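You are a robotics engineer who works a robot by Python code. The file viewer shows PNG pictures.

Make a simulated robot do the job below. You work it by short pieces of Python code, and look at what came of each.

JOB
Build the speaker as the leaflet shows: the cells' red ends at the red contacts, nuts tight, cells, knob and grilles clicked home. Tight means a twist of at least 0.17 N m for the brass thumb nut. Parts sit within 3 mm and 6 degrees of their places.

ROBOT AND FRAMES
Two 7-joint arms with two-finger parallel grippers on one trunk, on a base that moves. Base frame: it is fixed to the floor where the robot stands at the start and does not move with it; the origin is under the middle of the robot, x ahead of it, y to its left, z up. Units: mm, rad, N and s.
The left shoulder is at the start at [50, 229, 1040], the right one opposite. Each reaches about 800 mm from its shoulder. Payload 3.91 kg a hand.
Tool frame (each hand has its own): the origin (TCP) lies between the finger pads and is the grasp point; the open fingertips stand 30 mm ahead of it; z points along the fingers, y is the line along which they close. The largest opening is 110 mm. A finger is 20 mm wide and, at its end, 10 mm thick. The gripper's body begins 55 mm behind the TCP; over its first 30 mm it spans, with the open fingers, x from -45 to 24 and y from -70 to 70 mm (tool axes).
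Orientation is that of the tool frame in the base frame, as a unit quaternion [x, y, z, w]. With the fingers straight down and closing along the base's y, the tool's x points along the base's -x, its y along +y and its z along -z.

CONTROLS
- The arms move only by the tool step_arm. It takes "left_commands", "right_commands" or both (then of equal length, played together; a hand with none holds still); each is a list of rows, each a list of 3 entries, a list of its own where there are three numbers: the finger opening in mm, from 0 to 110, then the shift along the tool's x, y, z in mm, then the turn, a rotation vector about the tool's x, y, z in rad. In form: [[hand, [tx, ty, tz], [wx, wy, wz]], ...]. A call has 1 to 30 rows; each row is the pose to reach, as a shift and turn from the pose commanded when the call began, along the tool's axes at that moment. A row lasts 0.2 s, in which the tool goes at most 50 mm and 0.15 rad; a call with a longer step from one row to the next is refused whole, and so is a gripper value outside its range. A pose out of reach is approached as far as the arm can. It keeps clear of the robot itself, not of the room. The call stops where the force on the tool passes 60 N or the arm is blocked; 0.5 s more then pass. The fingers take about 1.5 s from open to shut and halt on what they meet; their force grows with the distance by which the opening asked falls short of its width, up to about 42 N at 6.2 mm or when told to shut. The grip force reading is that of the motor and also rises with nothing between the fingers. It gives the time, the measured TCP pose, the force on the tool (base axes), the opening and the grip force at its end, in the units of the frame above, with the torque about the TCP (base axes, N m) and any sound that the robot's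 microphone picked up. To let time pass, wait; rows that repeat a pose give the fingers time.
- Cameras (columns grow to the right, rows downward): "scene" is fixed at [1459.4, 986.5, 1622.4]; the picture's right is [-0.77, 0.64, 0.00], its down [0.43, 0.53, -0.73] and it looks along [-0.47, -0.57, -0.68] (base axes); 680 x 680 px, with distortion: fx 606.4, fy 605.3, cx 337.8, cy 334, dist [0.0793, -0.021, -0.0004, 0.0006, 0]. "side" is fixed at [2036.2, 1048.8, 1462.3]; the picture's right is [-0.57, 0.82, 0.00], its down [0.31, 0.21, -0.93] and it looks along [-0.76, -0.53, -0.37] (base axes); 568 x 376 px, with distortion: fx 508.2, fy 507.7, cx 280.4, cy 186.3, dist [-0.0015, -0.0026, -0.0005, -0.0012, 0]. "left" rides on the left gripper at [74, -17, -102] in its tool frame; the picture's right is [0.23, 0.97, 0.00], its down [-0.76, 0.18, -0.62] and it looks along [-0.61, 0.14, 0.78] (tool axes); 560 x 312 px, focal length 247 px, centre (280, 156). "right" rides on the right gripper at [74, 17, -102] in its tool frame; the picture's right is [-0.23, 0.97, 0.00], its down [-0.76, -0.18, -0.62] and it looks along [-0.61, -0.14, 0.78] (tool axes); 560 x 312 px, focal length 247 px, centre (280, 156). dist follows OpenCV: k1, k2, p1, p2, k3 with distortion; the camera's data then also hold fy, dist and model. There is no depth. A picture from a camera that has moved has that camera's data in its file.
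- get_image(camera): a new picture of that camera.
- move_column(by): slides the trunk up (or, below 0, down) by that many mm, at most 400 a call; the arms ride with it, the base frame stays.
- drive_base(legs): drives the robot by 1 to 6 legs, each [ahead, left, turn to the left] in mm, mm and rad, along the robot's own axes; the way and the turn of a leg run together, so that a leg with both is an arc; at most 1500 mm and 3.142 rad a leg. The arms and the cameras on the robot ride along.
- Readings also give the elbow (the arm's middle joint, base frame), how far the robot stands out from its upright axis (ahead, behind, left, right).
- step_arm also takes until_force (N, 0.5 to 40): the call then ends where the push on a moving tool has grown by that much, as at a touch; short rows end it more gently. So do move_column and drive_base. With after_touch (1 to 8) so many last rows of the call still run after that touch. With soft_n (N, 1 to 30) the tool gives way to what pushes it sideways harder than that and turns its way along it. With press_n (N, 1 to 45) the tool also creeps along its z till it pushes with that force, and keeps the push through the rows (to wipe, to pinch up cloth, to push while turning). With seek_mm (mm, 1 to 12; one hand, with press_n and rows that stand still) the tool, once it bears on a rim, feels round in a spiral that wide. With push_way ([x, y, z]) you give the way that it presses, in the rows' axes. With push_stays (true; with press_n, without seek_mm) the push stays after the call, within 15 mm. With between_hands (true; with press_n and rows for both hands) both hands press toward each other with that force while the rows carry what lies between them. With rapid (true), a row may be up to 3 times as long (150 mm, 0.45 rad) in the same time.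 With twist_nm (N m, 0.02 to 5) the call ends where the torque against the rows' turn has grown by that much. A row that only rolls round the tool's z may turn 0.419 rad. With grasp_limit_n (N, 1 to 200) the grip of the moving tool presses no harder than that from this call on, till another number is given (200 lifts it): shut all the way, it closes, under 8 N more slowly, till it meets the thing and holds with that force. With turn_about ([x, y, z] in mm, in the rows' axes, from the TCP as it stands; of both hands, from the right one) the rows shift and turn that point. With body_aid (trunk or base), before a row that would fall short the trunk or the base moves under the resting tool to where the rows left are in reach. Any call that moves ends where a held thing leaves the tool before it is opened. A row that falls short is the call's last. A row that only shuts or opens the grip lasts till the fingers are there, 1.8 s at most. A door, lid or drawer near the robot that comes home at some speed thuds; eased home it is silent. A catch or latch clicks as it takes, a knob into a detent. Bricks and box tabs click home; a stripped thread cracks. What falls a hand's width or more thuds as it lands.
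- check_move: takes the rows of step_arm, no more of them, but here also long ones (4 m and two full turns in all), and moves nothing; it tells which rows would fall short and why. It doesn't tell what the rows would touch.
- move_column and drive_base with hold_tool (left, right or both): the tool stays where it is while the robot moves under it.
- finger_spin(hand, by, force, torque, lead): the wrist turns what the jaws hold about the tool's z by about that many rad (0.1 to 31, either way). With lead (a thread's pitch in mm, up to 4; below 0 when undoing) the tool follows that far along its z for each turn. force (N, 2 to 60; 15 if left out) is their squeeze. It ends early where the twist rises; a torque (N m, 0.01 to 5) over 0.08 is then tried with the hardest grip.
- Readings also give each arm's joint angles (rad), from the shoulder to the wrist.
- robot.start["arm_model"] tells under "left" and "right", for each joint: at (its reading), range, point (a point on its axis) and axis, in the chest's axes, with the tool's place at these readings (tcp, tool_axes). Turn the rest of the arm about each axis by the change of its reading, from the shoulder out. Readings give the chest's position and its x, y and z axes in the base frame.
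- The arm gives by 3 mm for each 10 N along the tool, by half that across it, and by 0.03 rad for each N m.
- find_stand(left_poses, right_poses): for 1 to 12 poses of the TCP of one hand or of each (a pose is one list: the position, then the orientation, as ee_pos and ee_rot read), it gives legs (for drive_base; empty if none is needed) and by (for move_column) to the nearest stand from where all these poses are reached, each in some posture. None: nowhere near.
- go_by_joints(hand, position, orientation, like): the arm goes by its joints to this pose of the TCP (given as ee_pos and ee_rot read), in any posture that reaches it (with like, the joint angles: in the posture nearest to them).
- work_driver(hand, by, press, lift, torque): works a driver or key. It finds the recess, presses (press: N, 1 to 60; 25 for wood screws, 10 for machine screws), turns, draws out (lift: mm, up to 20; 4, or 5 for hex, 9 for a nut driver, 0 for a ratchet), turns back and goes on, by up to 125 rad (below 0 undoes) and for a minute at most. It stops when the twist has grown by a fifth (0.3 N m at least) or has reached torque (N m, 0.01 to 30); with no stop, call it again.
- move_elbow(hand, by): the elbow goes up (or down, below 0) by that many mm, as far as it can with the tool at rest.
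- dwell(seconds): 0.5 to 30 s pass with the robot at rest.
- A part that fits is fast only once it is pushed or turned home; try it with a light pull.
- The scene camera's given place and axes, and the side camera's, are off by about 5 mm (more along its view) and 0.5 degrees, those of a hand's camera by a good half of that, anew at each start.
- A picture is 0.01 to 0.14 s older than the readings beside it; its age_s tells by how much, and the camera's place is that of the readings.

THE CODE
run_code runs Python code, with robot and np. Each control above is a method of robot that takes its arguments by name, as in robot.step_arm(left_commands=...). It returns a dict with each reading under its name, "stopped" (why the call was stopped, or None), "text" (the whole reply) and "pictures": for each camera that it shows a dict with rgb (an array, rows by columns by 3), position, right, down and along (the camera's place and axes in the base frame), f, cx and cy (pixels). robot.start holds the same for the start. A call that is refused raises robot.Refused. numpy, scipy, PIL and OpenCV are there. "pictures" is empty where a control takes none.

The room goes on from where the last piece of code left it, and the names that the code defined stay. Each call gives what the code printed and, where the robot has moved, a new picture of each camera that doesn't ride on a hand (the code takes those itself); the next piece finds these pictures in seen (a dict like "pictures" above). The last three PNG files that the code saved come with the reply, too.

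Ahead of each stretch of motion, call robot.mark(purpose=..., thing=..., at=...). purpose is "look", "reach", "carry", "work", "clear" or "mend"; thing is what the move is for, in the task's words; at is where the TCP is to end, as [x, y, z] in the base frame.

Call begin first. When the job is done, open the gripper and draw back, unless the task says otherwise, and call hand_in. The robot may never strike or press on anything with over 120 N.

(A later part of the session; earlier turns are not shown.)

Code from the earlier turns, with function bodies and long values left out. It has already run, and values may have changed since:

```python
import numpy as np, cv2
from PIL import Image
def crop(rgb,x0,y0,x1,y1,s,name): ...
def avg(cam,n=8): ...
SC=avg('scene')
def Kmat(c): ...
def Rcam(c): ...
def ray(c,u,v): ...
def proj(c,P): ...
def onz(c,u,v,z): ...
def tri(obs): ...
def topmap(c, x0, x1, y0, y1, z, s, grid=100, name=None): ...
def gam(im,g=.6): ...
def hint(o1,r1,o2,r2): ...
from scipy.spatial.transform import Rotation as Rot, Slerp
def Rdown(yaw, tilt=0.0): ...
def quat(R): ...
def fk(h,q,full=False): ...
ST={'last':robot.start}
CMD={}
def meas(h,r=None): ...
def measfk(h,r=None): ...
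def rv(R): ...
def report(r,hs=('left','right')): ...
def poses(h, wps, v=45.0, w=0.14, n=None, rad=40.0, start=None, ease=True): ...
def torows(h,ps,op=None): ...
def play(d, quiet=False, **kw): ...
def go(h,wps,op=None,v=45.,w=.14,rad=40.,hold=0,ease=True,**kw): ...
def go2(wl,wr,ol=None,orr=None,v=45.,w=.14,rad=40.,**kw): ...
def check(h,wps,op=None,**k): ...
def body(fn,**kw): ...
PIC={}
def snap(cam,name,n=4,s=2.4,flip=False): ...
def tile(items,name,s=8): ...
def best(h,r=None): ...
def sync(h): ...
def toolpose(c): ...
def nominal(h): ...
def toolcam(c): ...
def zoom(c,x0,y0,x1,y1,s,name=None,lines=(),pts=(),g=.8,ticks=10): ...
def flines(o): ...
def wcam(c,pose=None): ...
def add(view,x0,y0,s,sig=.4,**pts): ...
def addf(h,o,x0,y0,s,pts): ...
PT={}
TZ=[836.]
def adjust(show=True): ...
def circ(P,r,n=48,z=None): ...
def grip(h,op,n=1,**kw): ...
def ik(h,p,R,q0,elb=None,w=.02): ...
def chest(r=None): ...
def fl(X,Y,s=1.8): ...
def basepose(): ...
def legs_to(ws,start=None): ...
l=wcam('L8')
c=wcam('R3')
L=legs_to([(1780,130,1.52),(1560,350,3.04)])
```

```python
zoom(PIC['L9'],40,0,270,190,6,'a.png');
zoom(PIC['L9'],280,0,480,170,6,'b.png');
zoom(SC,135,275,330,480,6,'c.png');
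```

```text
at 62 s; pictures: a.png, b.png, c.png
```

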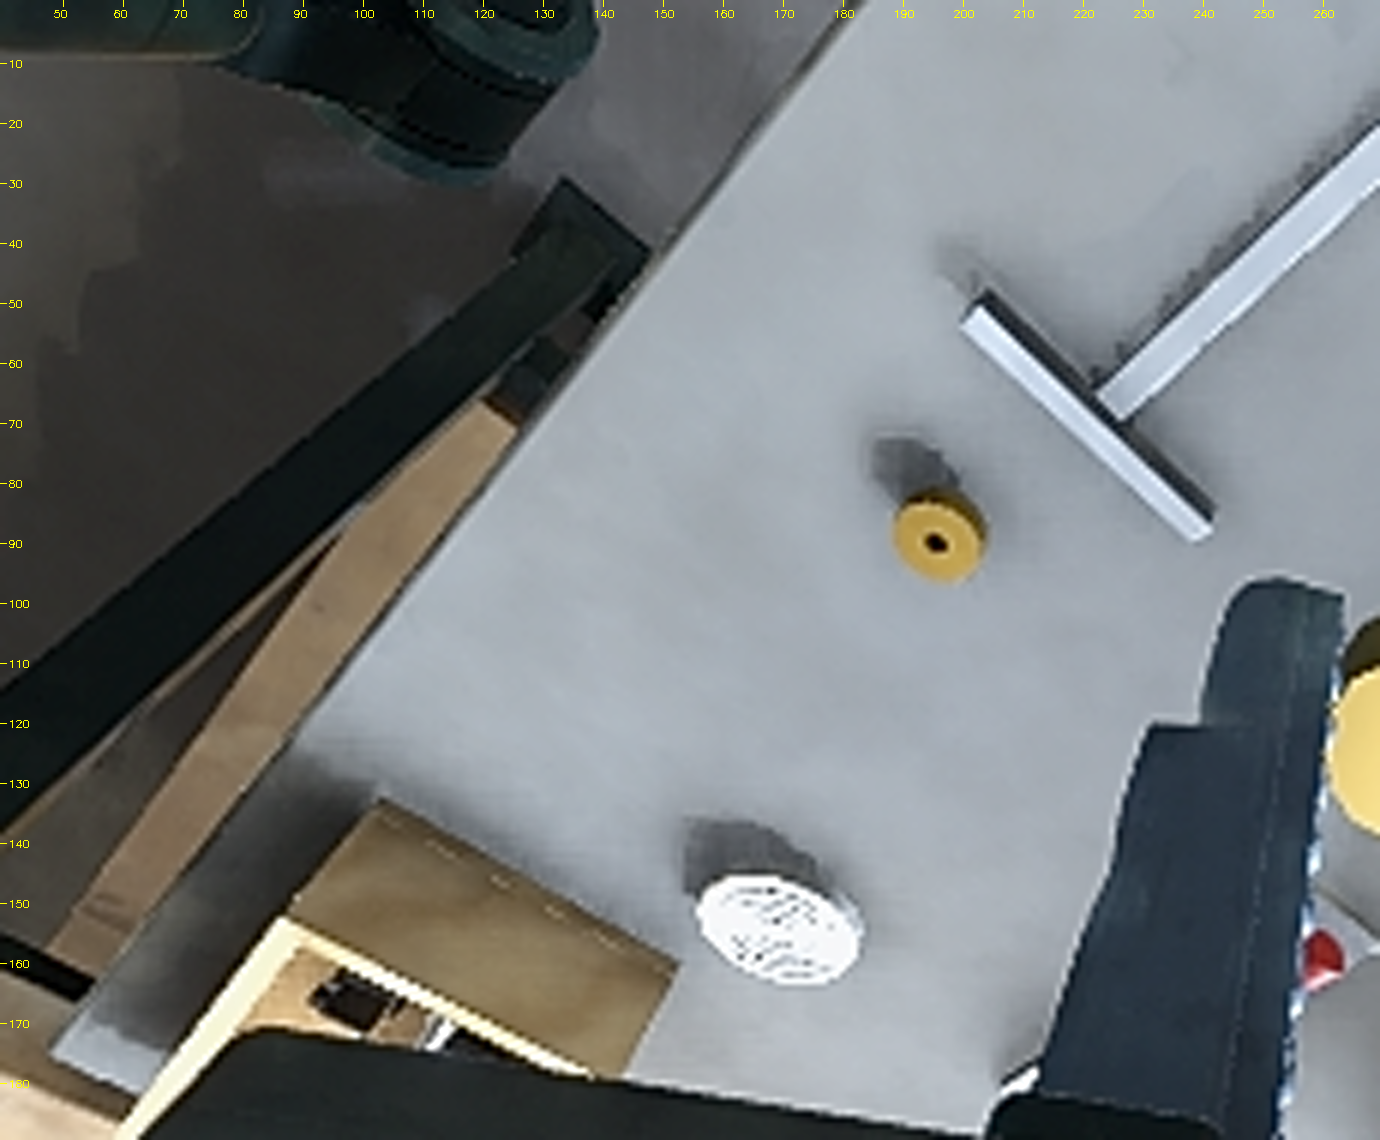

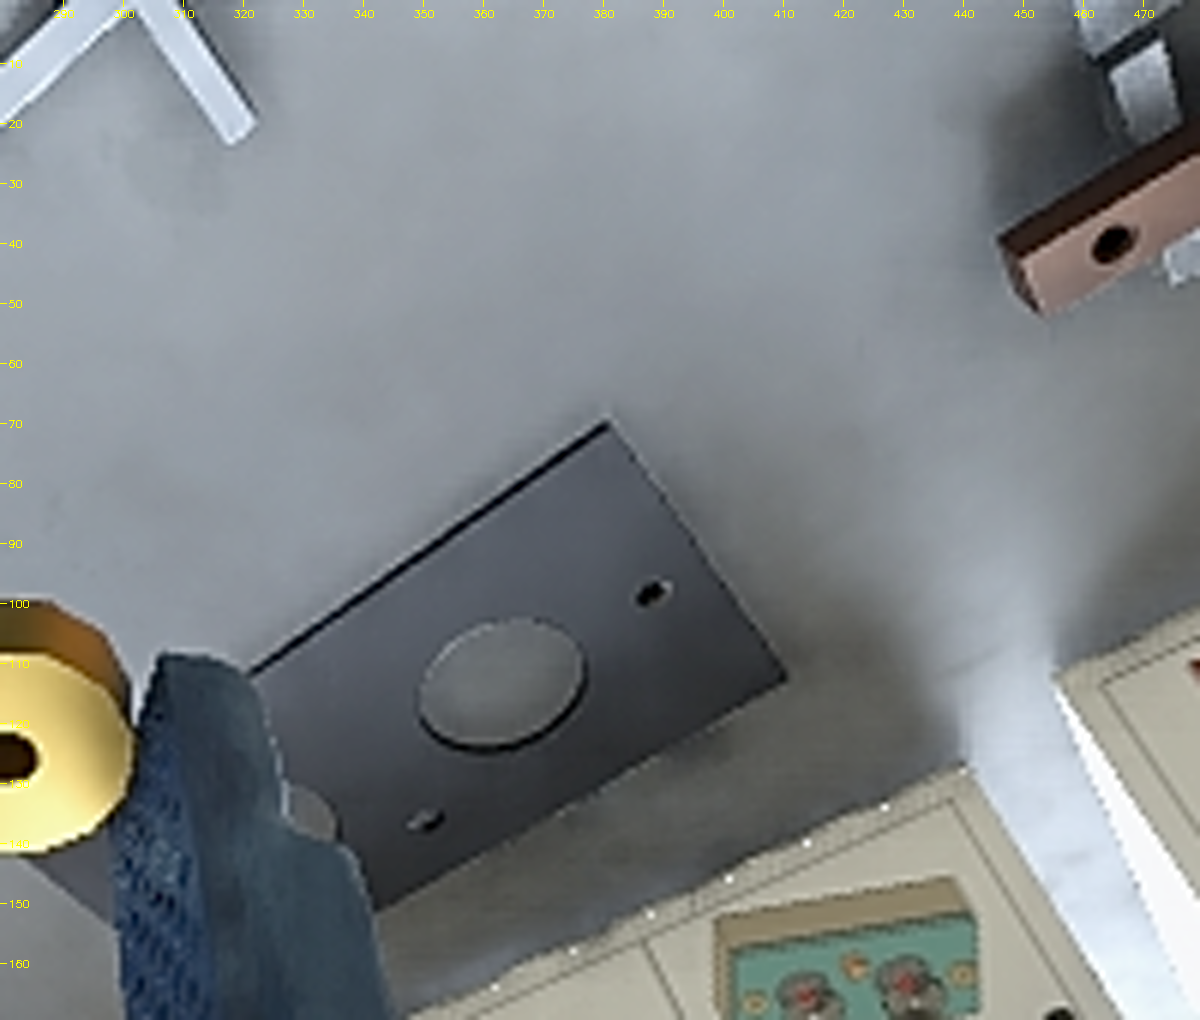

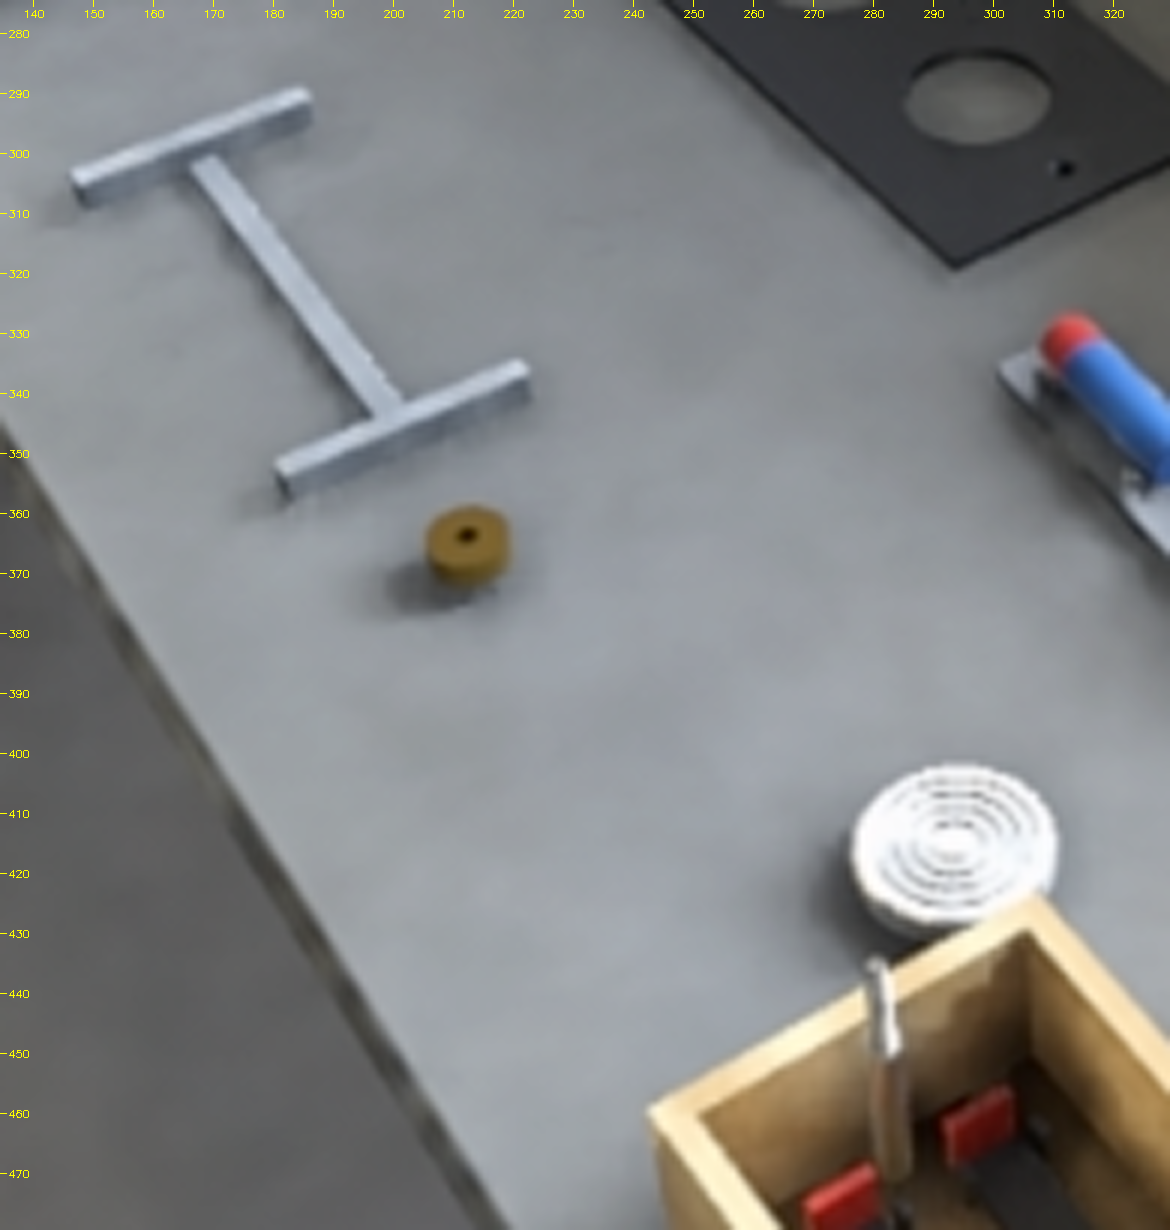

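```python
add('L9',40,0,6,nutA=(936,542),gr1=(779,930),H1=(970,314),H2=(1204,533),**{'box l top':(284,915),'tab near':(48,1056)})
add('L9',280,0,6,H3=(244,133),ph1=(654,593),ph3=(425,821),pd=(789,679),**{'plate c':(608,422)})
add('SC',135,275,6,gr1=(954,843),H1=(280,470),H2=(525,365),H3=(307,93),**{'box l top':(646,1111),'box far top':(1036,890)})
add('SC',190,230,6.5,ph3=(694,286),pd=(568,106),**{'plate c':(290,231),'plate a':(677,586),'plate b':(970,440)})
add('SC',235,395,6,**{'box near top':(598,1140),'box r top':(1016,838),'box near bot':(594,1276)})
add('SC',190,230,6.5,sig=.6,c1e=(919,793),c2e=(1122,1003)); add('L1',350,0,5,sig=.6,c1e=(648,966),c2e=(1020,752))
add('SC',365,385,9,shaft=(291,113),bh1=(487,621),bh2=(755,457),knob=(191,673)); add('SD',345-904/9,210,9,shaft=(1064,92),bh1=(1242,400),bh2=(1351,311),knob=(1090,432))
adjust()
s=wcam('SC')
for nm,X,Y,z in [('c1 red',795,655,PT['c1e'][2]),('c2 red',985,855,PT['c2e'][2])]: print(nm,onz(s,190+X/6.5-.5,230+Y/6.5-.5,z))
```

```text
cost 23.904590131790293 table z 841.0534253566218 1.172665544038835 pad 1.1040000085395385
[[-0.26 -0.02  1.37 -1.11  1.5   0.13]
 [ 0.68  0.17 -0.09 -1.63  1.14 -0.11]
 [ 0.13 -0.29  0.01 -1.2   0.3   0.15]
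 [-0.14  0.39  0.41 -0.01  0.31  0.12]]
L1 rms 0.21 []
R0 rms 0.22 []
SC rms 0.16 []
SD rms 0.34 []
L2 rms 0.48 []
L0 rms 0.18 []
L9 rms 0.08 []
nutB [674.09 509.28 853.75] [0.41 0.64 1.06]
lb0 [630.74 459.48 842.64] [0.5  0.69 1.08]
lb1 [823.81 440.95 843.11] [0.78 0.83 1.03]
nutA [1157.55  278.36  853.35] [0.83 0.97 1.24]
cap1 [750.86 549.01 867.94] [0.66 0.61 1.13]
cap2 [785.17 655.81 868.  ] [0.85 0.8  1.27]
gr2 [884.61 693.96 852.2 ] [1.04 0.93 1.39]
ph1 [910.23  60.18 843.23] [1.11 0.9  1.62]
ph2 [915.95 249.22 845.12] [1.23 1.5  1.77]
tabfar [639.89 828.85 840.25] [1.31 1.   1.39]
tab near [1294.38  771.31  840.12] [1.29 1.47 1.43]
plate a [971.77 264.57 841.76] [1.55 2.09 1.82]
plate b [860.69 266.39 840.44] [3.94 4.43 4.75]
plate c [964.63  43.16 840.13] [1.13 0.9  1.83]
leaftopR [ 671.68  451.96 1106.43] [6.92 4.41 4.07]
leaftopL [ 633.51   36.56 1103.05] [8.2  8.39 4.58]
leafbotL [783.28  23.19 842.02] [2.95 3.45 1.52]
box near top [1253.07  731.64  901.36] [1.57 1.62 2.98]
box near bot [1254.37  731.89  841.31] [1.25 1.36 1.5 ]
box l top [1240.55  510.77  899.17] [0.98 1.34 1.23]
box r top [1142.81  737.52  899.19] [1.95 1.58 3.24]
box far top [1129.09  515.76  897.47] [2.01 2.5  3.48]
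gr1 [1115.81  459.86  852.08] [0.95 1.11 1.36]
H1 [1184.88  217.06  850.1 ] [0.86 1.02 1.44]
H2 [1105.27  224.1   850.35] [0.88 0.96 1.44]
H3 [1090.63   64.84  849.78] [0.9  0.82 1.87]
ph3 [884.43 155.94 845.4 ] [1.15 0.94 1.62]
pd [855.57  46.54 843.47] [1.37 1.   1.85]
c1e [978.89 387.14 854.56] [1.08 1.09 1.26]
c2e [986.88 481.28 854.61] [1.14 0.89 1.12]
shaft [1006.75  580.19  924.12] [1.99 1.64 2.27]
bh1 [1011.51  640.45  850.49] [1.86 1.41 2.36]
bh2 [952.2  646.39 852.68] [2.06 1.4  2.43]
knob [1061.29  619.62  857.42] [1.71 1.46 2.27]
c1 red [971.17 321.45 854.56]
c2 red [980.08 416.99 854.61]
at 62 s; pictures: none, as the robot has not moved
```

```python
tc=toolcam(PIC['L1'])
def onx(c,u,v,x):
    o,r=ray(c,u,v); return o+r*(x-o[0])/r[0]
for X,Y in [(378,459),(255,440),(188,598),(118,598),(105,612),(60,705),(35,770),(0,822)]:
    print(onx(tc,190+X/7-.5,30+Y/7-.5,10)+[0,23,0],onx(tc,190+X/7-.5,30+Y/7-.5,8)+[0,23,0])
cs=np.array([PT[k] for k in ['box near top','box l top','box far top','box r top']]); bc=cs.mean(0); d=(cs[0]-cs[1]+cs[3]-cs[2]); byaw=np.arctan2(d[1],d[0]); print(bc,np.degrees(byaw))
BOX=dict(c=np.array([bc[0],bc[1],TZ[0]]),yaw=byaw)
def Rz(a): return Rot.from_rotvec([0,0,a]).as_matrix()
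def b2w(p): return np.array(p,float)@Rz(BOX['yaw']).T+BOX['c']
def w2b(p): return (np.array(p,float)-BOX['c'])@Rz(BOX['yaw'])
def boxmap(c,z,s=6,ex=(-120,120,-62,62),g=.6,fr=None,grid=10):
    fr=fr or b2w
    U,V=np.meshgrid(ex[0]+(np.arange(int((ex[1]-ex[0])*s))+.5)/s,ex[3]-(np.arange(int((ex[3]-ex[2])*s))+.5)/s)
    uv=proj(c,fr(np.stack([U.ravel(),V.ravel(),np.full(U.size,float(z))],1))).astype(np.float32)
    im=gam(cv2.remap(c['rgb'],uv[:,0].reshape(U.shape),uv[:,1].reshape(U.shape),cv2.INTER_CUBIC),g)
    for u in range(int(np.ceil(ex[0]/grid))*grid,ex[1],grid):
        cv2.putText(im,str(u),(int((u-ex[0])*s)-8,10),0,.35,(255,255,0),1)
        for v in range(int(np.ceil(ex[2]/grid))*grid,ex[3],grid):
            cv2.circle(im,(int((u-ex[0])*s),int((ex[3]-v)*s)),1,(0,255,255),-1); cv2.putText(im,str(v),(0,int((ex[3]-v)*s)+4),0,.35,(255,255,0),1)
    return im
Image.fromarray(np.vstack([boxmap(wcam('SC'),9),boxmap(wcam('SC'),20)])).save('a.png')
print(w2b(tri([(wcam('SC'),235+276/6-.5,395+243/6-.5),(wcam('SD'),734/2.4-.5,583/2.4-.5)])[0]),w2b(tri([(wcam('SC'),235+768/6-.5,395+850/6-.5),(wcam('SD'),919/2.4-.5,647/2.4-.5)])[0]))
```

```text
[10.   -1.23 29.45] [ 8.   -1.44 33.51]
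[ 10.   -10.81  28.14] [  8.   -11.33  32.16]
[ 10.   -10.92   3.14] [  8.   -11.45   6.37]
[ 10.   -15.17   1.4 ] [  8.   -15.82   4.58]
[ 10.   -15.54  -0.59] [  8.   -16.21   2.53]
[ 10.   -15.54 -11.72] [  8.   -16.21  -8.95]
[ 10.   -15.21 -18.43] [  8.   -15.87 -15.87]
[ 10.   -15.72 -23.56] [  8.   -16.39 -21.17]
[1191.38  623.92  899.3 ] 86.605371164705
[-96.29   1.68  83.85] [94.12  0.45 86.95]
at 62 s; pictures: a.png
```

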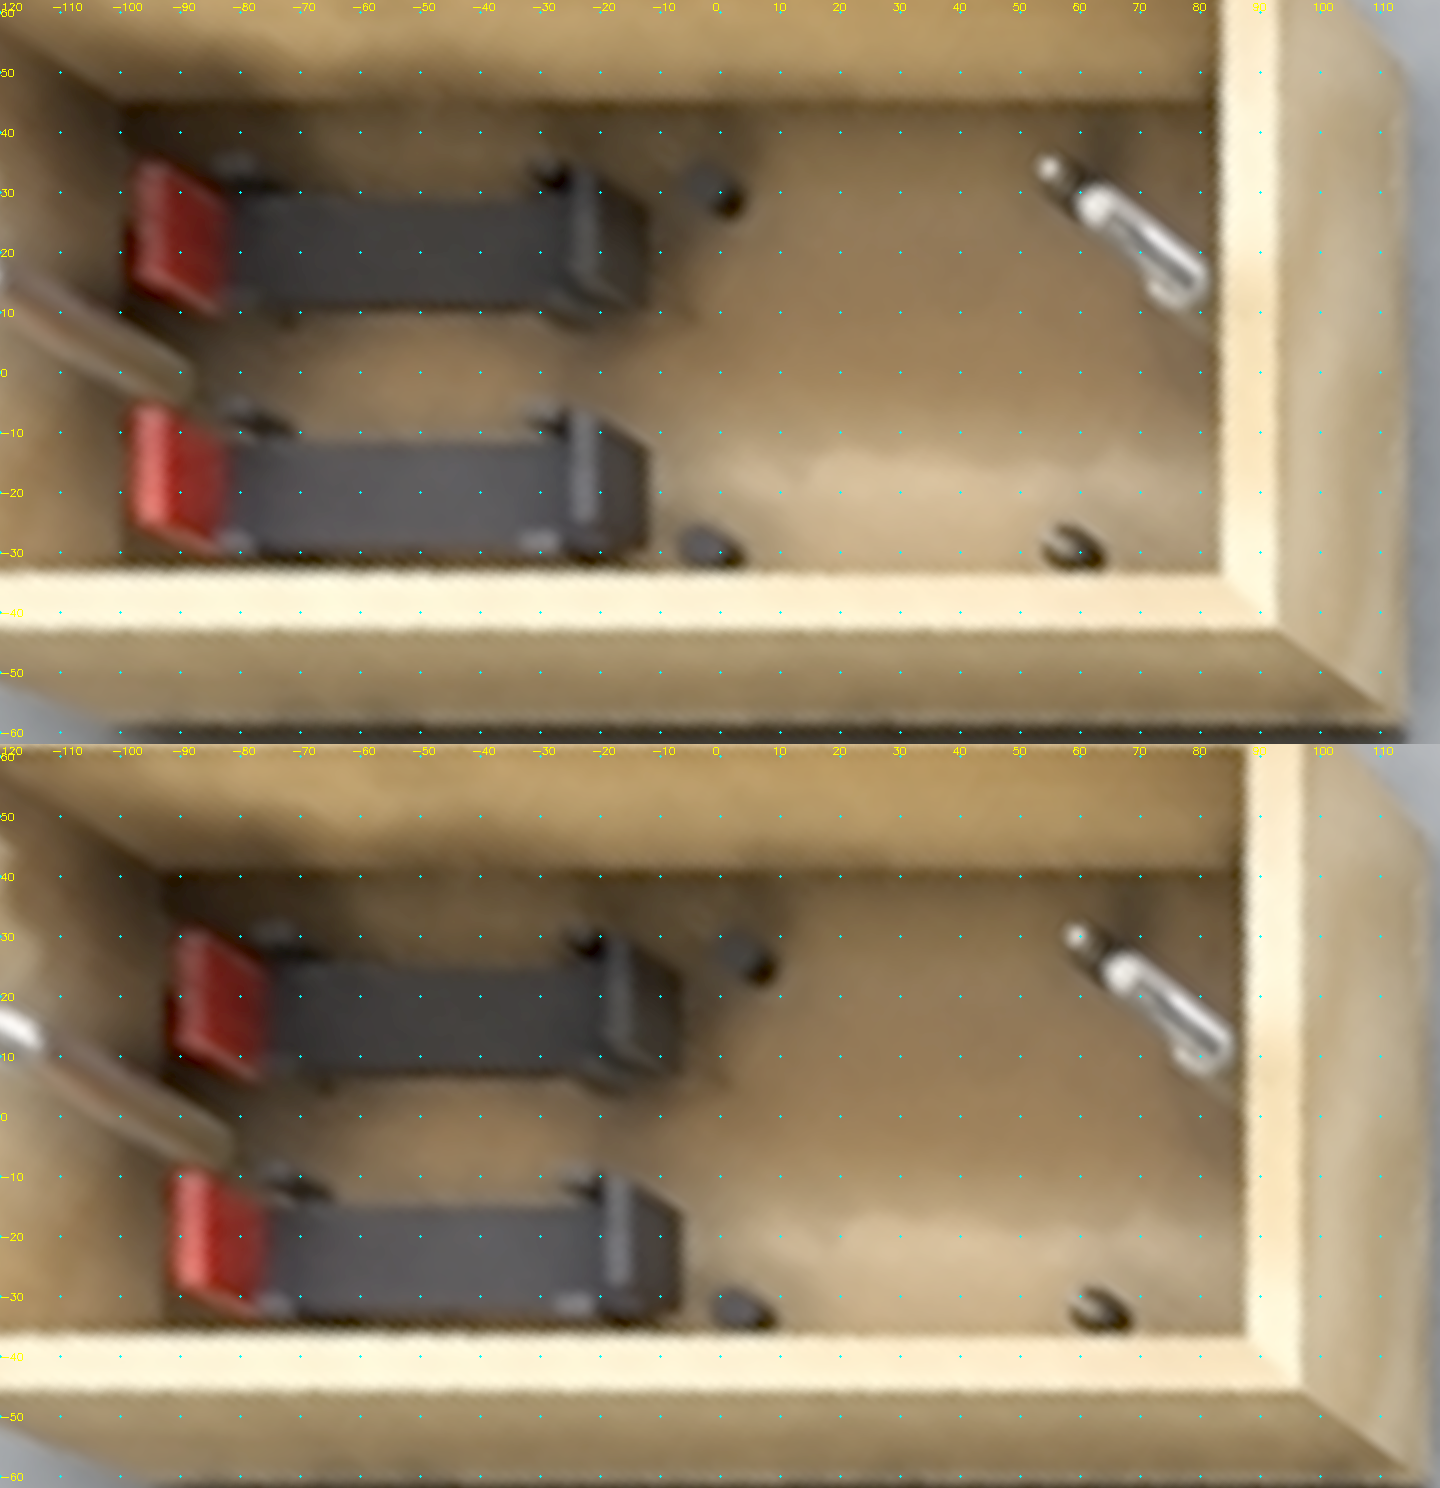

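```python
def Rcell(yaw,lean):
    # tool x along -u; lean>0: wrist toward the front (robot)
    return Rot.from_rotvec(np.array([np.cos(yaw),np.sin(yaw),0])*lean).as_matrix()@Rdown(yaw+np.pi)
cyaw=np.radians(85); cu=np.array([np.cos(cyaw),np.sin(cyaw),0])
cell1=PT['c1e']-cu*32.5; Rc=Rcell(cyaw,np.radians(8)); print(cell1,Rc[:,2])
check('right',[(cell1-Rc[:,2]*70,Rc),(cell1-Rc[:,2]*25,Rc)],op=34)
robot.mark(purpose='reach',thing='first cell',at=list(cell1-Rc[:,2]*25.5))
go('right',[(cell1-Rc[:,2]*130,Rc),(cell1-Rc[:,2]*62,Rc)],op=34)
snap('right','R5');
```

```text
[976.06 354.76 854.56] [-0.14  0.01 -0.99]
check 15 rows: every row is in reach
t 65.3 stopped: None | base [1554.3, 342.1, 3.051] chest [1556.1, 342.4, 1139.0] out [620.0, 295.0, 571.0, 295.0]
   right joints allow a turn about the tool's z of : [3.665, -2.269]
  right pos [983.1 356.1 918.8] d_cmd [-1.56  2.09  2.85] fk-cmd [-1.25  2.15  1.87] rot err(mrad) [ 4. -5.  2.] 
     F [0.7, -0.6, 0.3] T [0.02, 0.03, -0.02] open 34.4 grip 0.1 q [1.536, -0.04, -1.634, 0.923, -1.676, 1.426, -0.597] elbow [1214.7, 570.9, 1126.4]
at 65 s; pictures: scene, side, R5.png
```

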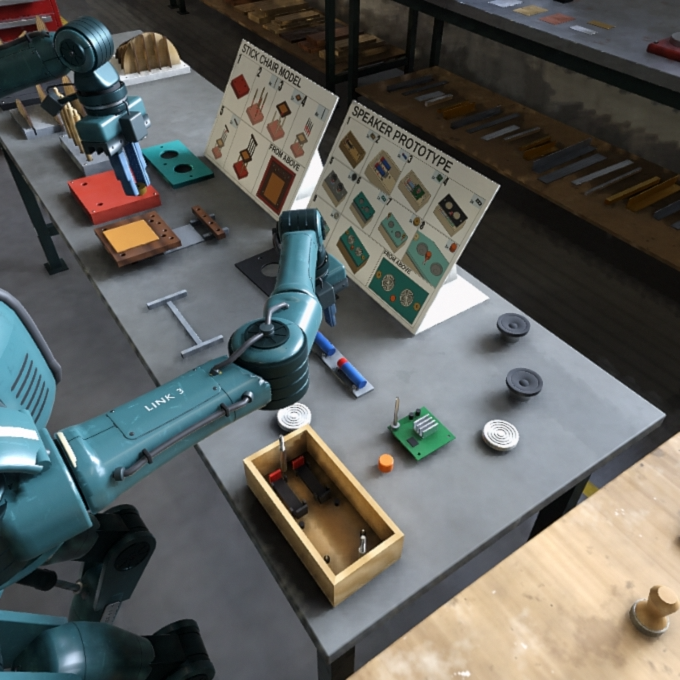

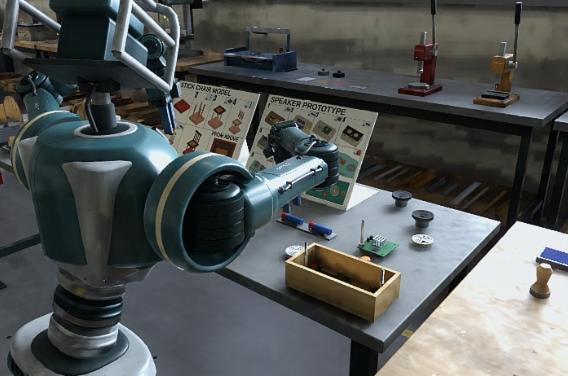

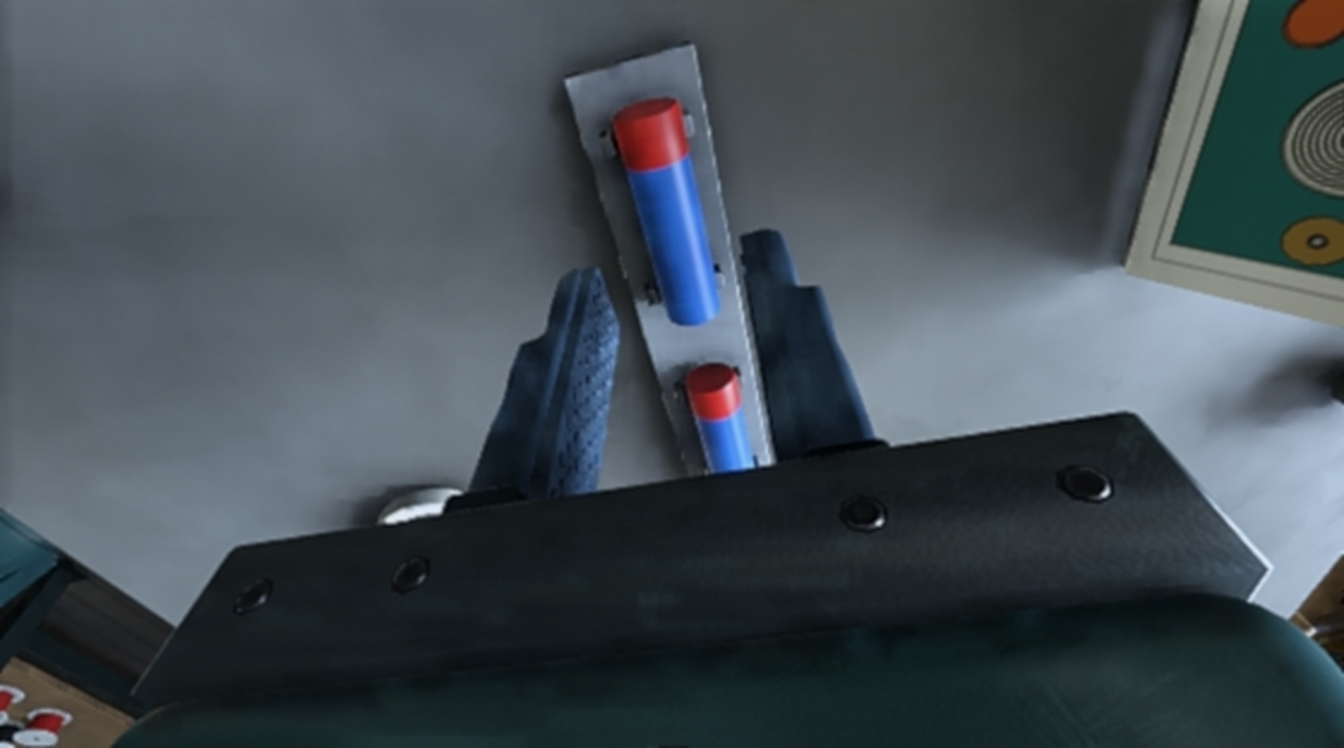

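```python
VAR={'left':.2,'right':.2}
_play=play
def play(d,quiet=False,free=True,**kw):
    old={h:CMD[h] for h in d}; r=_play(d,quiet,**kw)
    short=any('out of reach' in k for k in r)
    for h in d:
        if r['stopped'] or short or 'press_n' in kw: sync(h); VAR[h]=.2; continue
        L=np.linalg.norm(CMD[h][0]-old[h][0])+200*np.linalg.norm(rv(CMD[h][1]@old[h][1].T))
        if L<.3 or not free: continue
        v=VAR[h]+(.008*L)**2+.03; k=v/(v+.2); p,R=best(h)
        CMD[h]=(CMD[h][0]+k*(p-CMD[h][0]),Rot.from_rotvec(k*rv(R@CMD[h][1].T)).as_matrix()@CMD[h][1]); VAR[h]=v*(1-k)
    return r
sync('right')
def cyl(c,ax,r,L,cam):
    ax=np.array(ax,float); e1=np.cross(ax,np.array(cam['position'])-c); e1/=np.linalg.norm(e1); e2=np.cross(ax,e1); a=np.linspace(0,2*np.pi,41)[:,None]
    return [c+ax*s*L/2+r*(np.cos(a)*e1+np.sin(a)*e2) for s in(-1,1)]+[[c-ax*L/2+s*r*e1,c+ax*L/2+s*r*e1] for s in(-1,1)]
c=wcam('R5'); cell2=PT['c2e']-cu*32.5
zoom(c,215,5,345,205,6.5,'a.png',cyl(cell1,cu,9,65,c)+cyl(cell2,cu,9,65,c));
c=wcam('SC'); zoom(c,295,320,380,402,12,'b.png',cyl(cell1,cu,9,65,c)+cyl(cell2,cu,9,65,c));
c=wcam('L1'); zoom(c,420,120,560,225,8,'c.png',cyl(cell1,cu,9,65,c)+cyl(cell2,cu,9,65,c));
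```

```text
at 65 s; pictures: a.png, b.png, c.png
```

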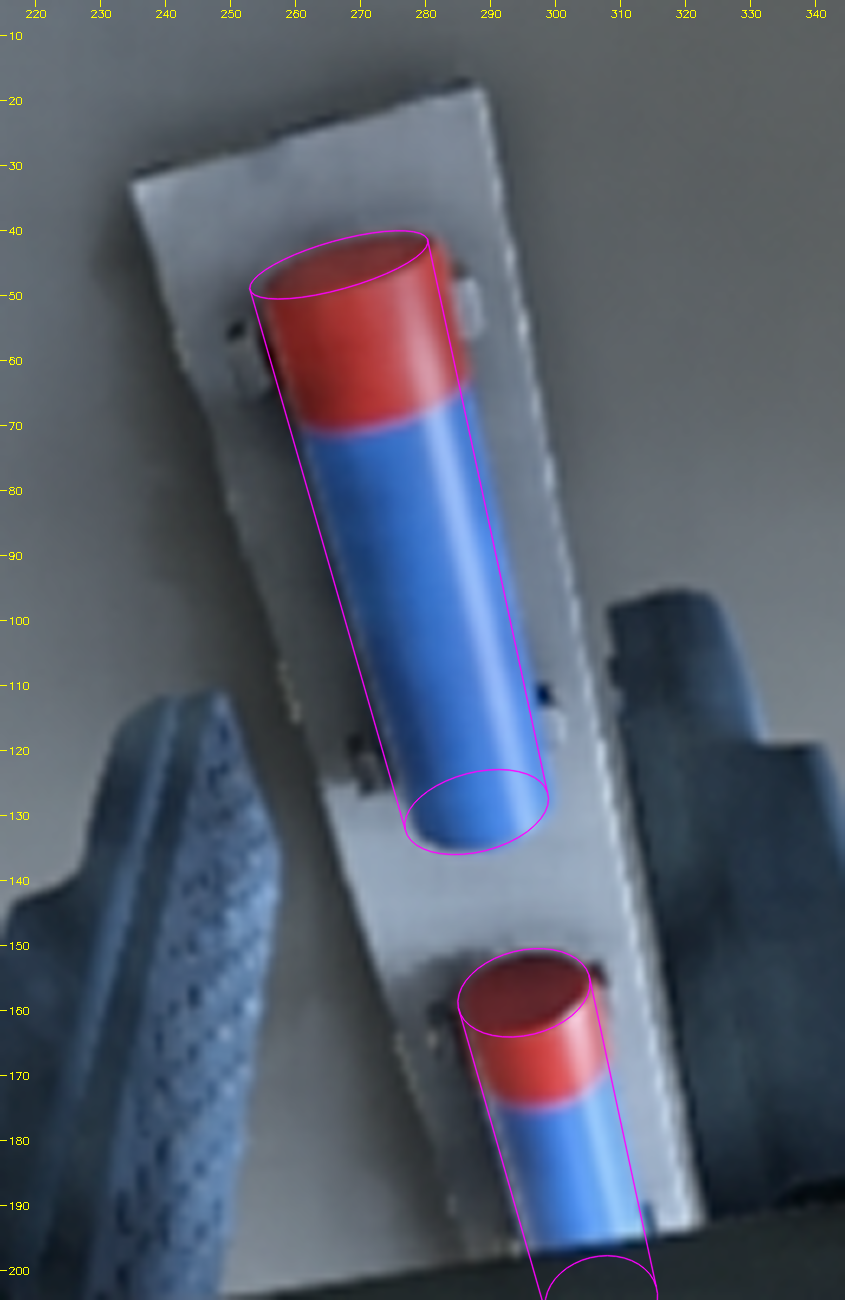

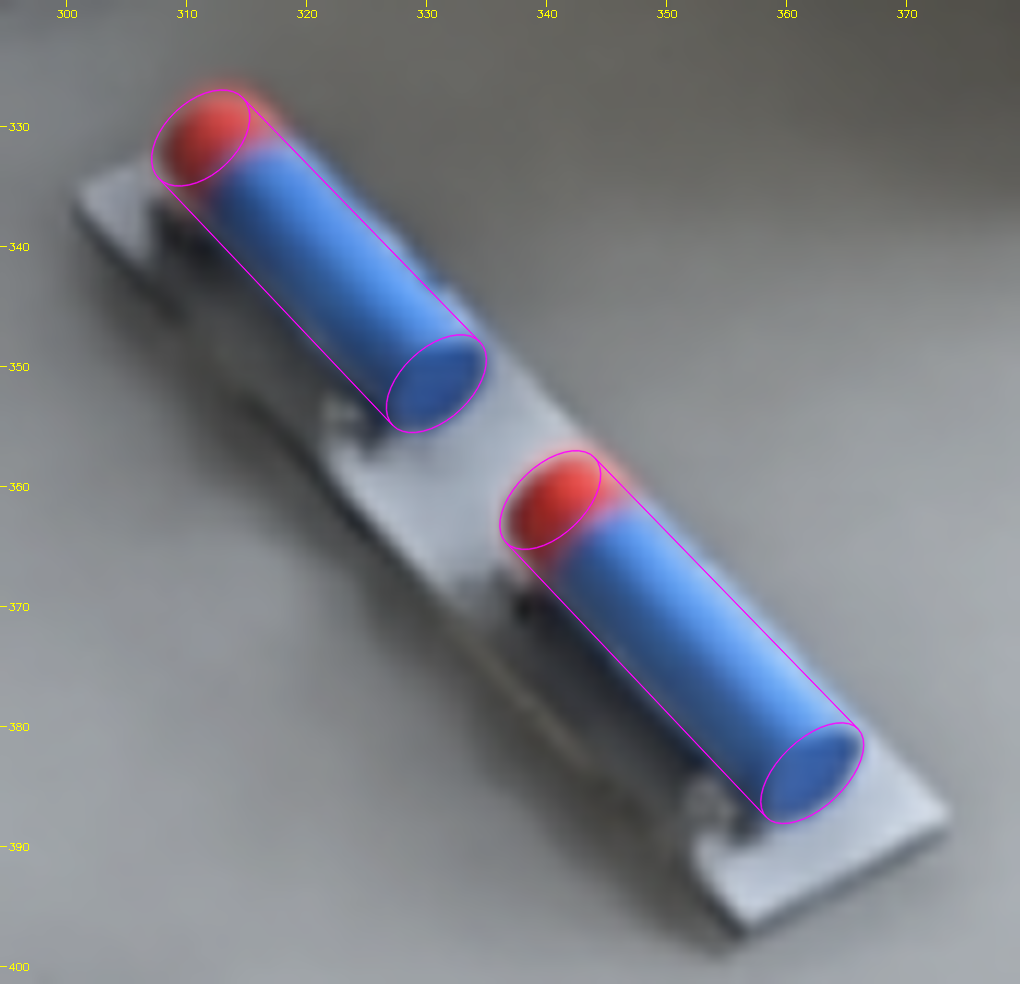

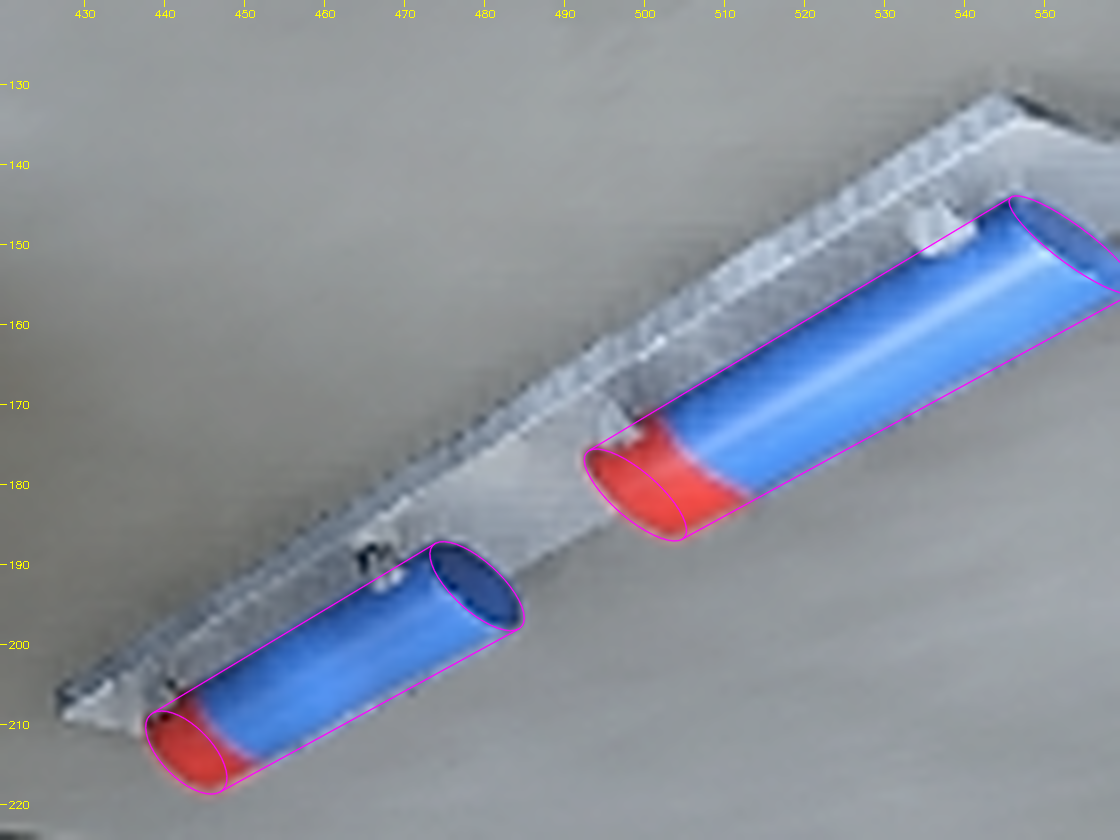

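```python
cell1=cell1+[-1.1,.4,0]; cell2=cell2+[-.8,.3,0]; Rc=Rcell(np.radians(84.2),np.radians(8))
go('right',[(cell1-Rc[:,2]*25.3,Rc)],op=28,v=25)
p,R=best('right'); print('cell in tool',R.T@(cell1-p))
grip('right',0,grasp_limit_n=35)
snap('right','R6',s=0); c=toolcam(PIC['R6']); zoom(c,215,30,345,205,6.5,'a.png',cyl(np.array([0,0,25.3]),[1,0,0],9,65,c));
```

```text
t 66.5 stopped: None | base [1554.3, 342.1, 3.051] chest [1556.3, 342.4, 1139.1] out [623.0, 295.0, 571.0, 295.0]
   right joints allow a turn about the tool's z of : [3.665, -2.269]
  right pos [980.  352.6 877.7] d_cmd [ 1.54 -2.21 -1.91] fk-cmd [ 1.54 -2.46 -1.61] rot err(mrad) [-4.  2. -5.] 
     F [-1.7, 0.1, 3.2] T [0.06, 0.02, 0.02] open 27.9 grip 0.1 q [1.468, -0.072, -1.663, 0.859, -1.709, 1.356, -0.597] elbow [1215.9, 560.2, 1104.0]
cell in tool [-2.24  1.96 23.8 ]
t 67.5 stopped: None | base [1554.3, 342.1, 3.051] chest [1556.4, 342.3, 1139.0] out [622.0, 295.0, 571.0, 295.0]
   left_mean force : [0.02, 0.09, -0.46]
   right_mean force : [1.01, 0.64, 2.97]
   right joints allow a turn about the tool's z of : [3.665, -2.269]
  right pos [981.4 351.  877.5] d_cmd [ 1.97 -2.33 -1.  ] fk-cmd [ 0.95 -1.1  -0.54] rot err(mrad) [-5.  1.  1.] 
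     F [0.7, -0.5, 3.4] T [0.09, -0.07, 0.0] open 16.6 grip 28.9 q [1.468, -0.068, -1.663, 0.866, -1.709, 1.353, -0.595] elbow [1219.1, 559.0, 1105.6]
at 68 s; pictures: scene, side, a.png
```

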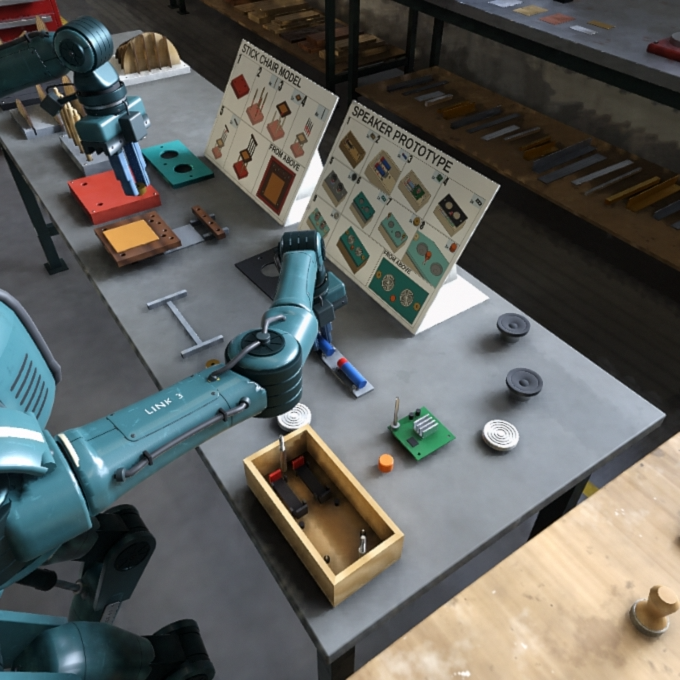

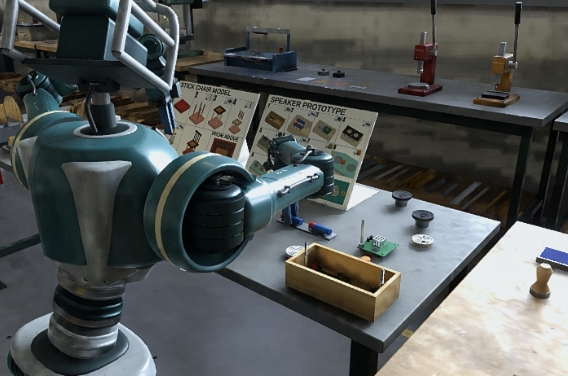

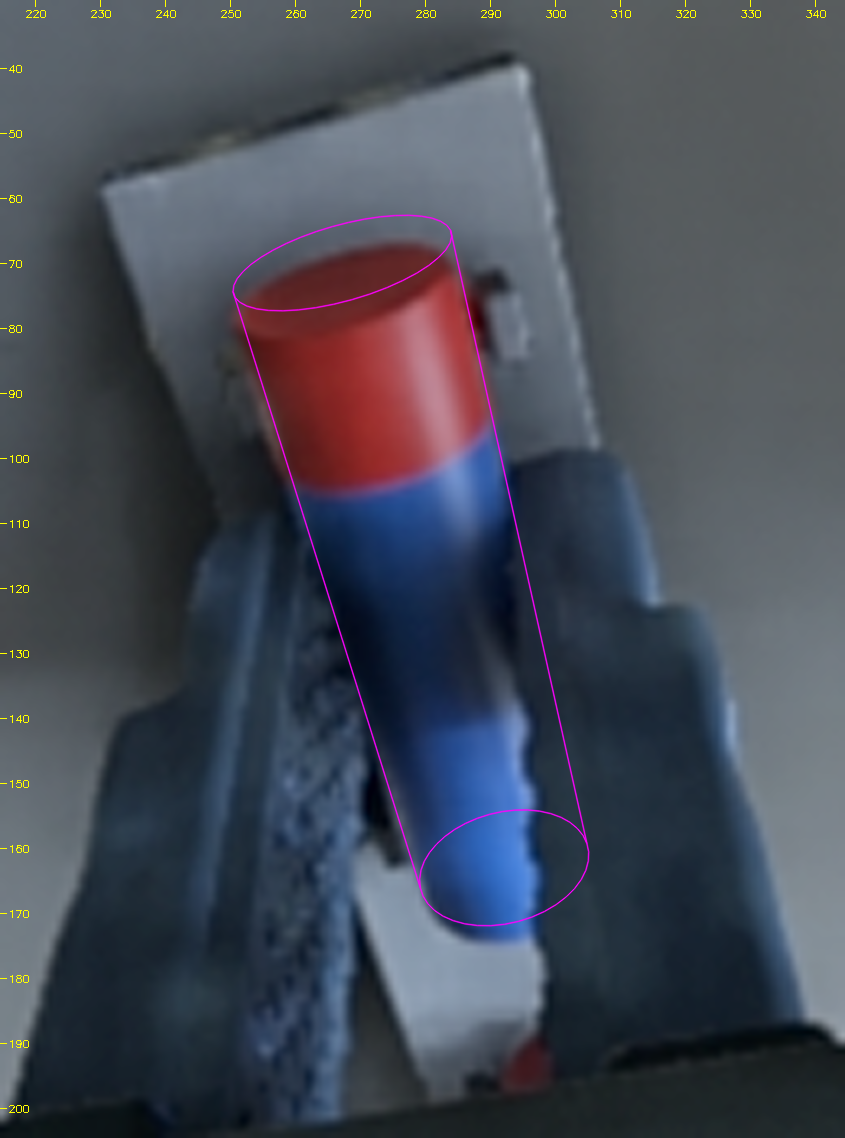

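```python
def play(d,quiet=False,free=True,**kw):
    old={h:CMD[h] for h in d}; r=_play(d,quiet,**kw)
    short=any('out of reach' in k for k in r)
    for h in d:
        if r['stopped'] or short or 'press_n' in kw: sync(h); VAR[h]=1.; continue
        L=np.linalg.norm(CMD[h][0]-old[h][0])+200*np.linalg.norm(rv(CMD[h][1]@old[h][1].T))
        if L<.3 or not free or np.linalg.norm(r[h+'_force'])>4: continue
        v=VAR[h]+(.002*L)**2+.01; k=v/(v+.4+min(2,(.004*L)**2)); p,R=best(h)
        CMD[h]=(CMD[h][0]+k*(p-CMD[h][0]),Rot.from_rotvec(k*rv(R@CMD[h][1].T)).as_matrix()@CMD[h][1]); VAR[h]=v*(1-k)
    return r
CMD['right']=(np.array([980.1,352.4,877.5]),best('right')[1])
ct=np.array([-1.8,0,24.3])
Rp=Rcell(BOX['yaw'],np.radians(7))
def at(P,R,t): return (np.array(P,float)-R@t,R)
robot.mark(purpose='carry',thing='first cell to the back holder',at=list(at(b2w([-50,20,19]),Rp,ct)[0]))
p=CMD['right'][0]
go('right',[(p+[0,0,95],None),at(b2w([-50,20,118]),Rp,ct),at(b2w([-50,20,78]),Rp,ct)],rad=30,hold=1)
snap('right','R7',s=2.6);
```

```text
t 70.3 stopped: None | base [1554.3, 342.1, 3.051] chest [1555.8, 340.9, 1139.6] out [454.0, 295.0, 571.0, 527.0]
   right joints allow a turn about the tool's z of : [3.316, -2.618]
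  right pos [1170.7  573.8  943. ] d_cmd [-0.6   0.58 -0.17] fk-cmd [-1.52 -0.25 -0.05] rot err(mrad) [ 3.  1. -2.] 
     F [0.7, -0.2, -0.2] T [0.02, -0.02, -0.01] open 16.6 grip 29.2 q [1.592, 0.937, -1.623, 2.121, -1.695, 1.487, -0.407] elbow [1346.9, 828.9, 1143.2]
at 70 s; pictures: scene, side, R7.png
```

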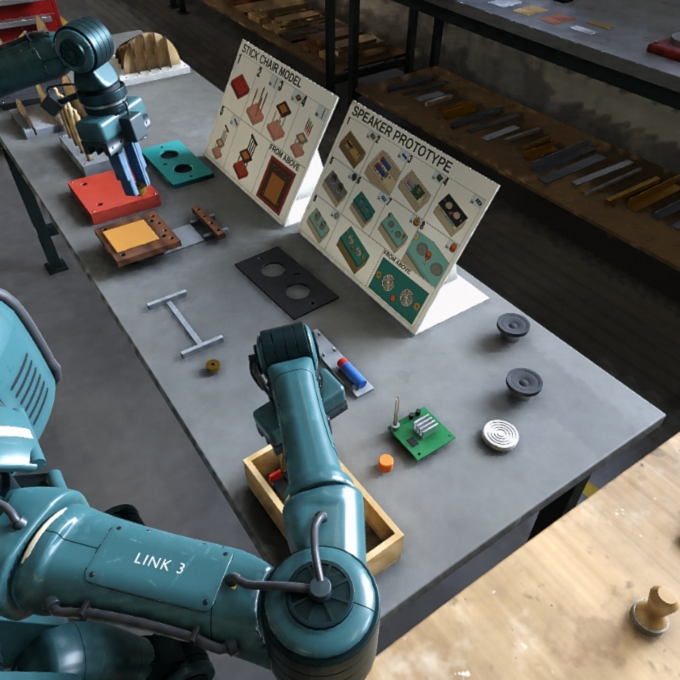

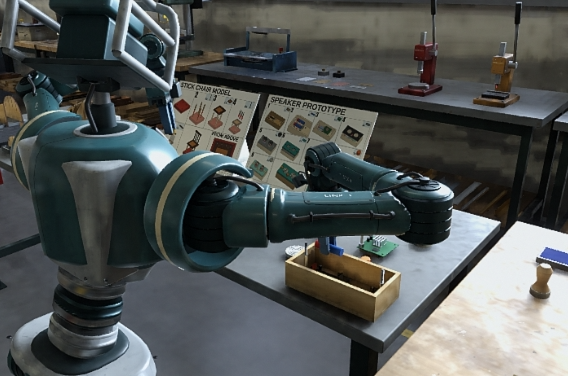

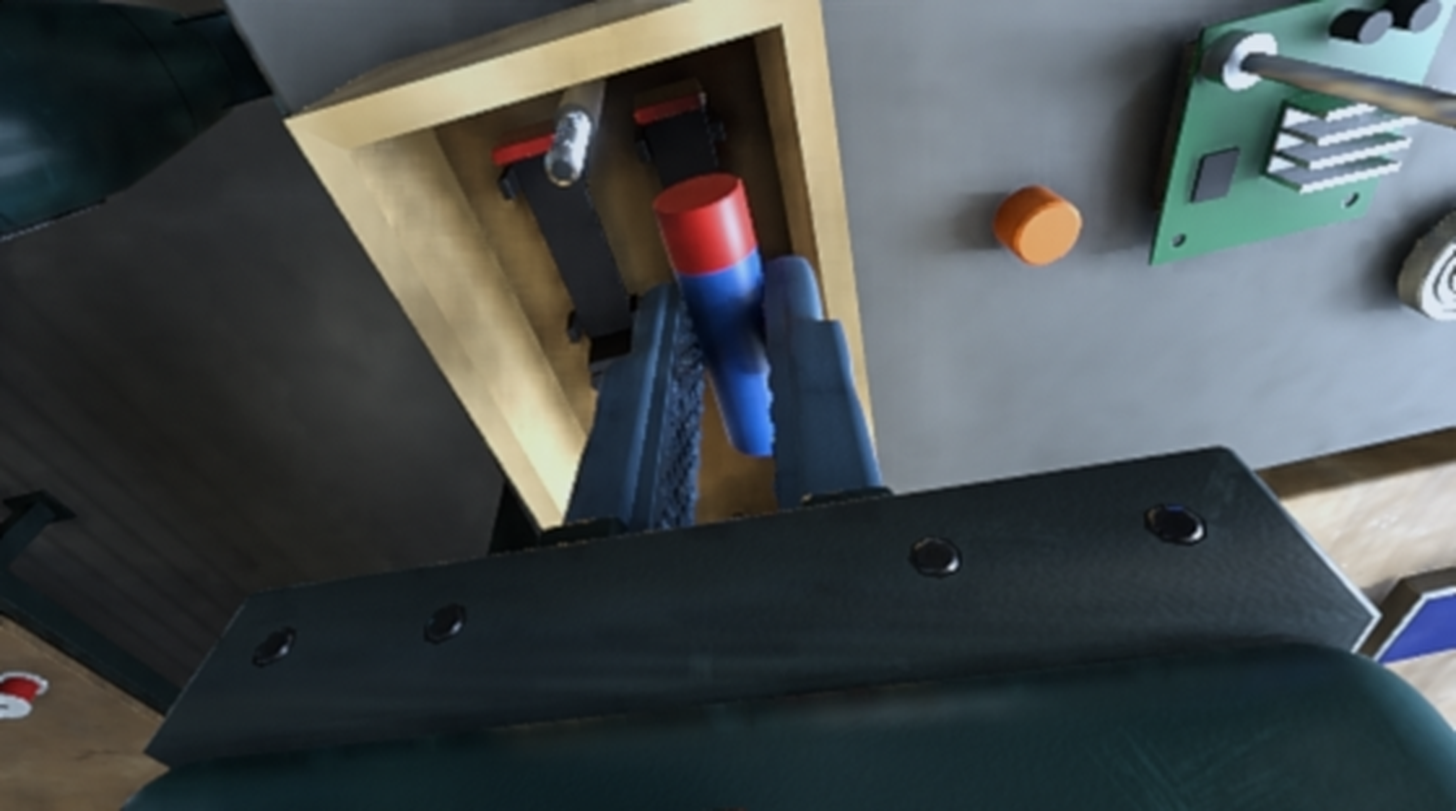

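```python
def rect(u0,u1,v0,v1,z): return np.array([[u0,v0,z],[u1,v0,z],[u1,v1,z],[u0,v1,z],[u0,v0,z]],float)
def boxlines(hold=True):
    L=[rect(-111,111,-55.5,55.5,58),rect(-101,101,-45.5,45.5,58),[[-95,0,8],[-95,0,85]],[[95,0,8],[95,0,85]]]
    if hold:
        for v in(-20,20): L+=[rect(-86.5,-83.5,v-9,v+9,25),rect(-16.5,-13.5,v-9,v+9,25)]
    return [b2w(l) for l in L]
zoom(wcam('R7'),100,0,350,180,6,'a.png',g=.5);
zoom(wcam('R7'),100,0,350,210,5,'b.png',boxlines(),g=.5);
zoom(wcam('R7'),370,0,560,130,7,'c.png');
```

```text
at 70 s; pictures: a.png, b.png, c.png
```

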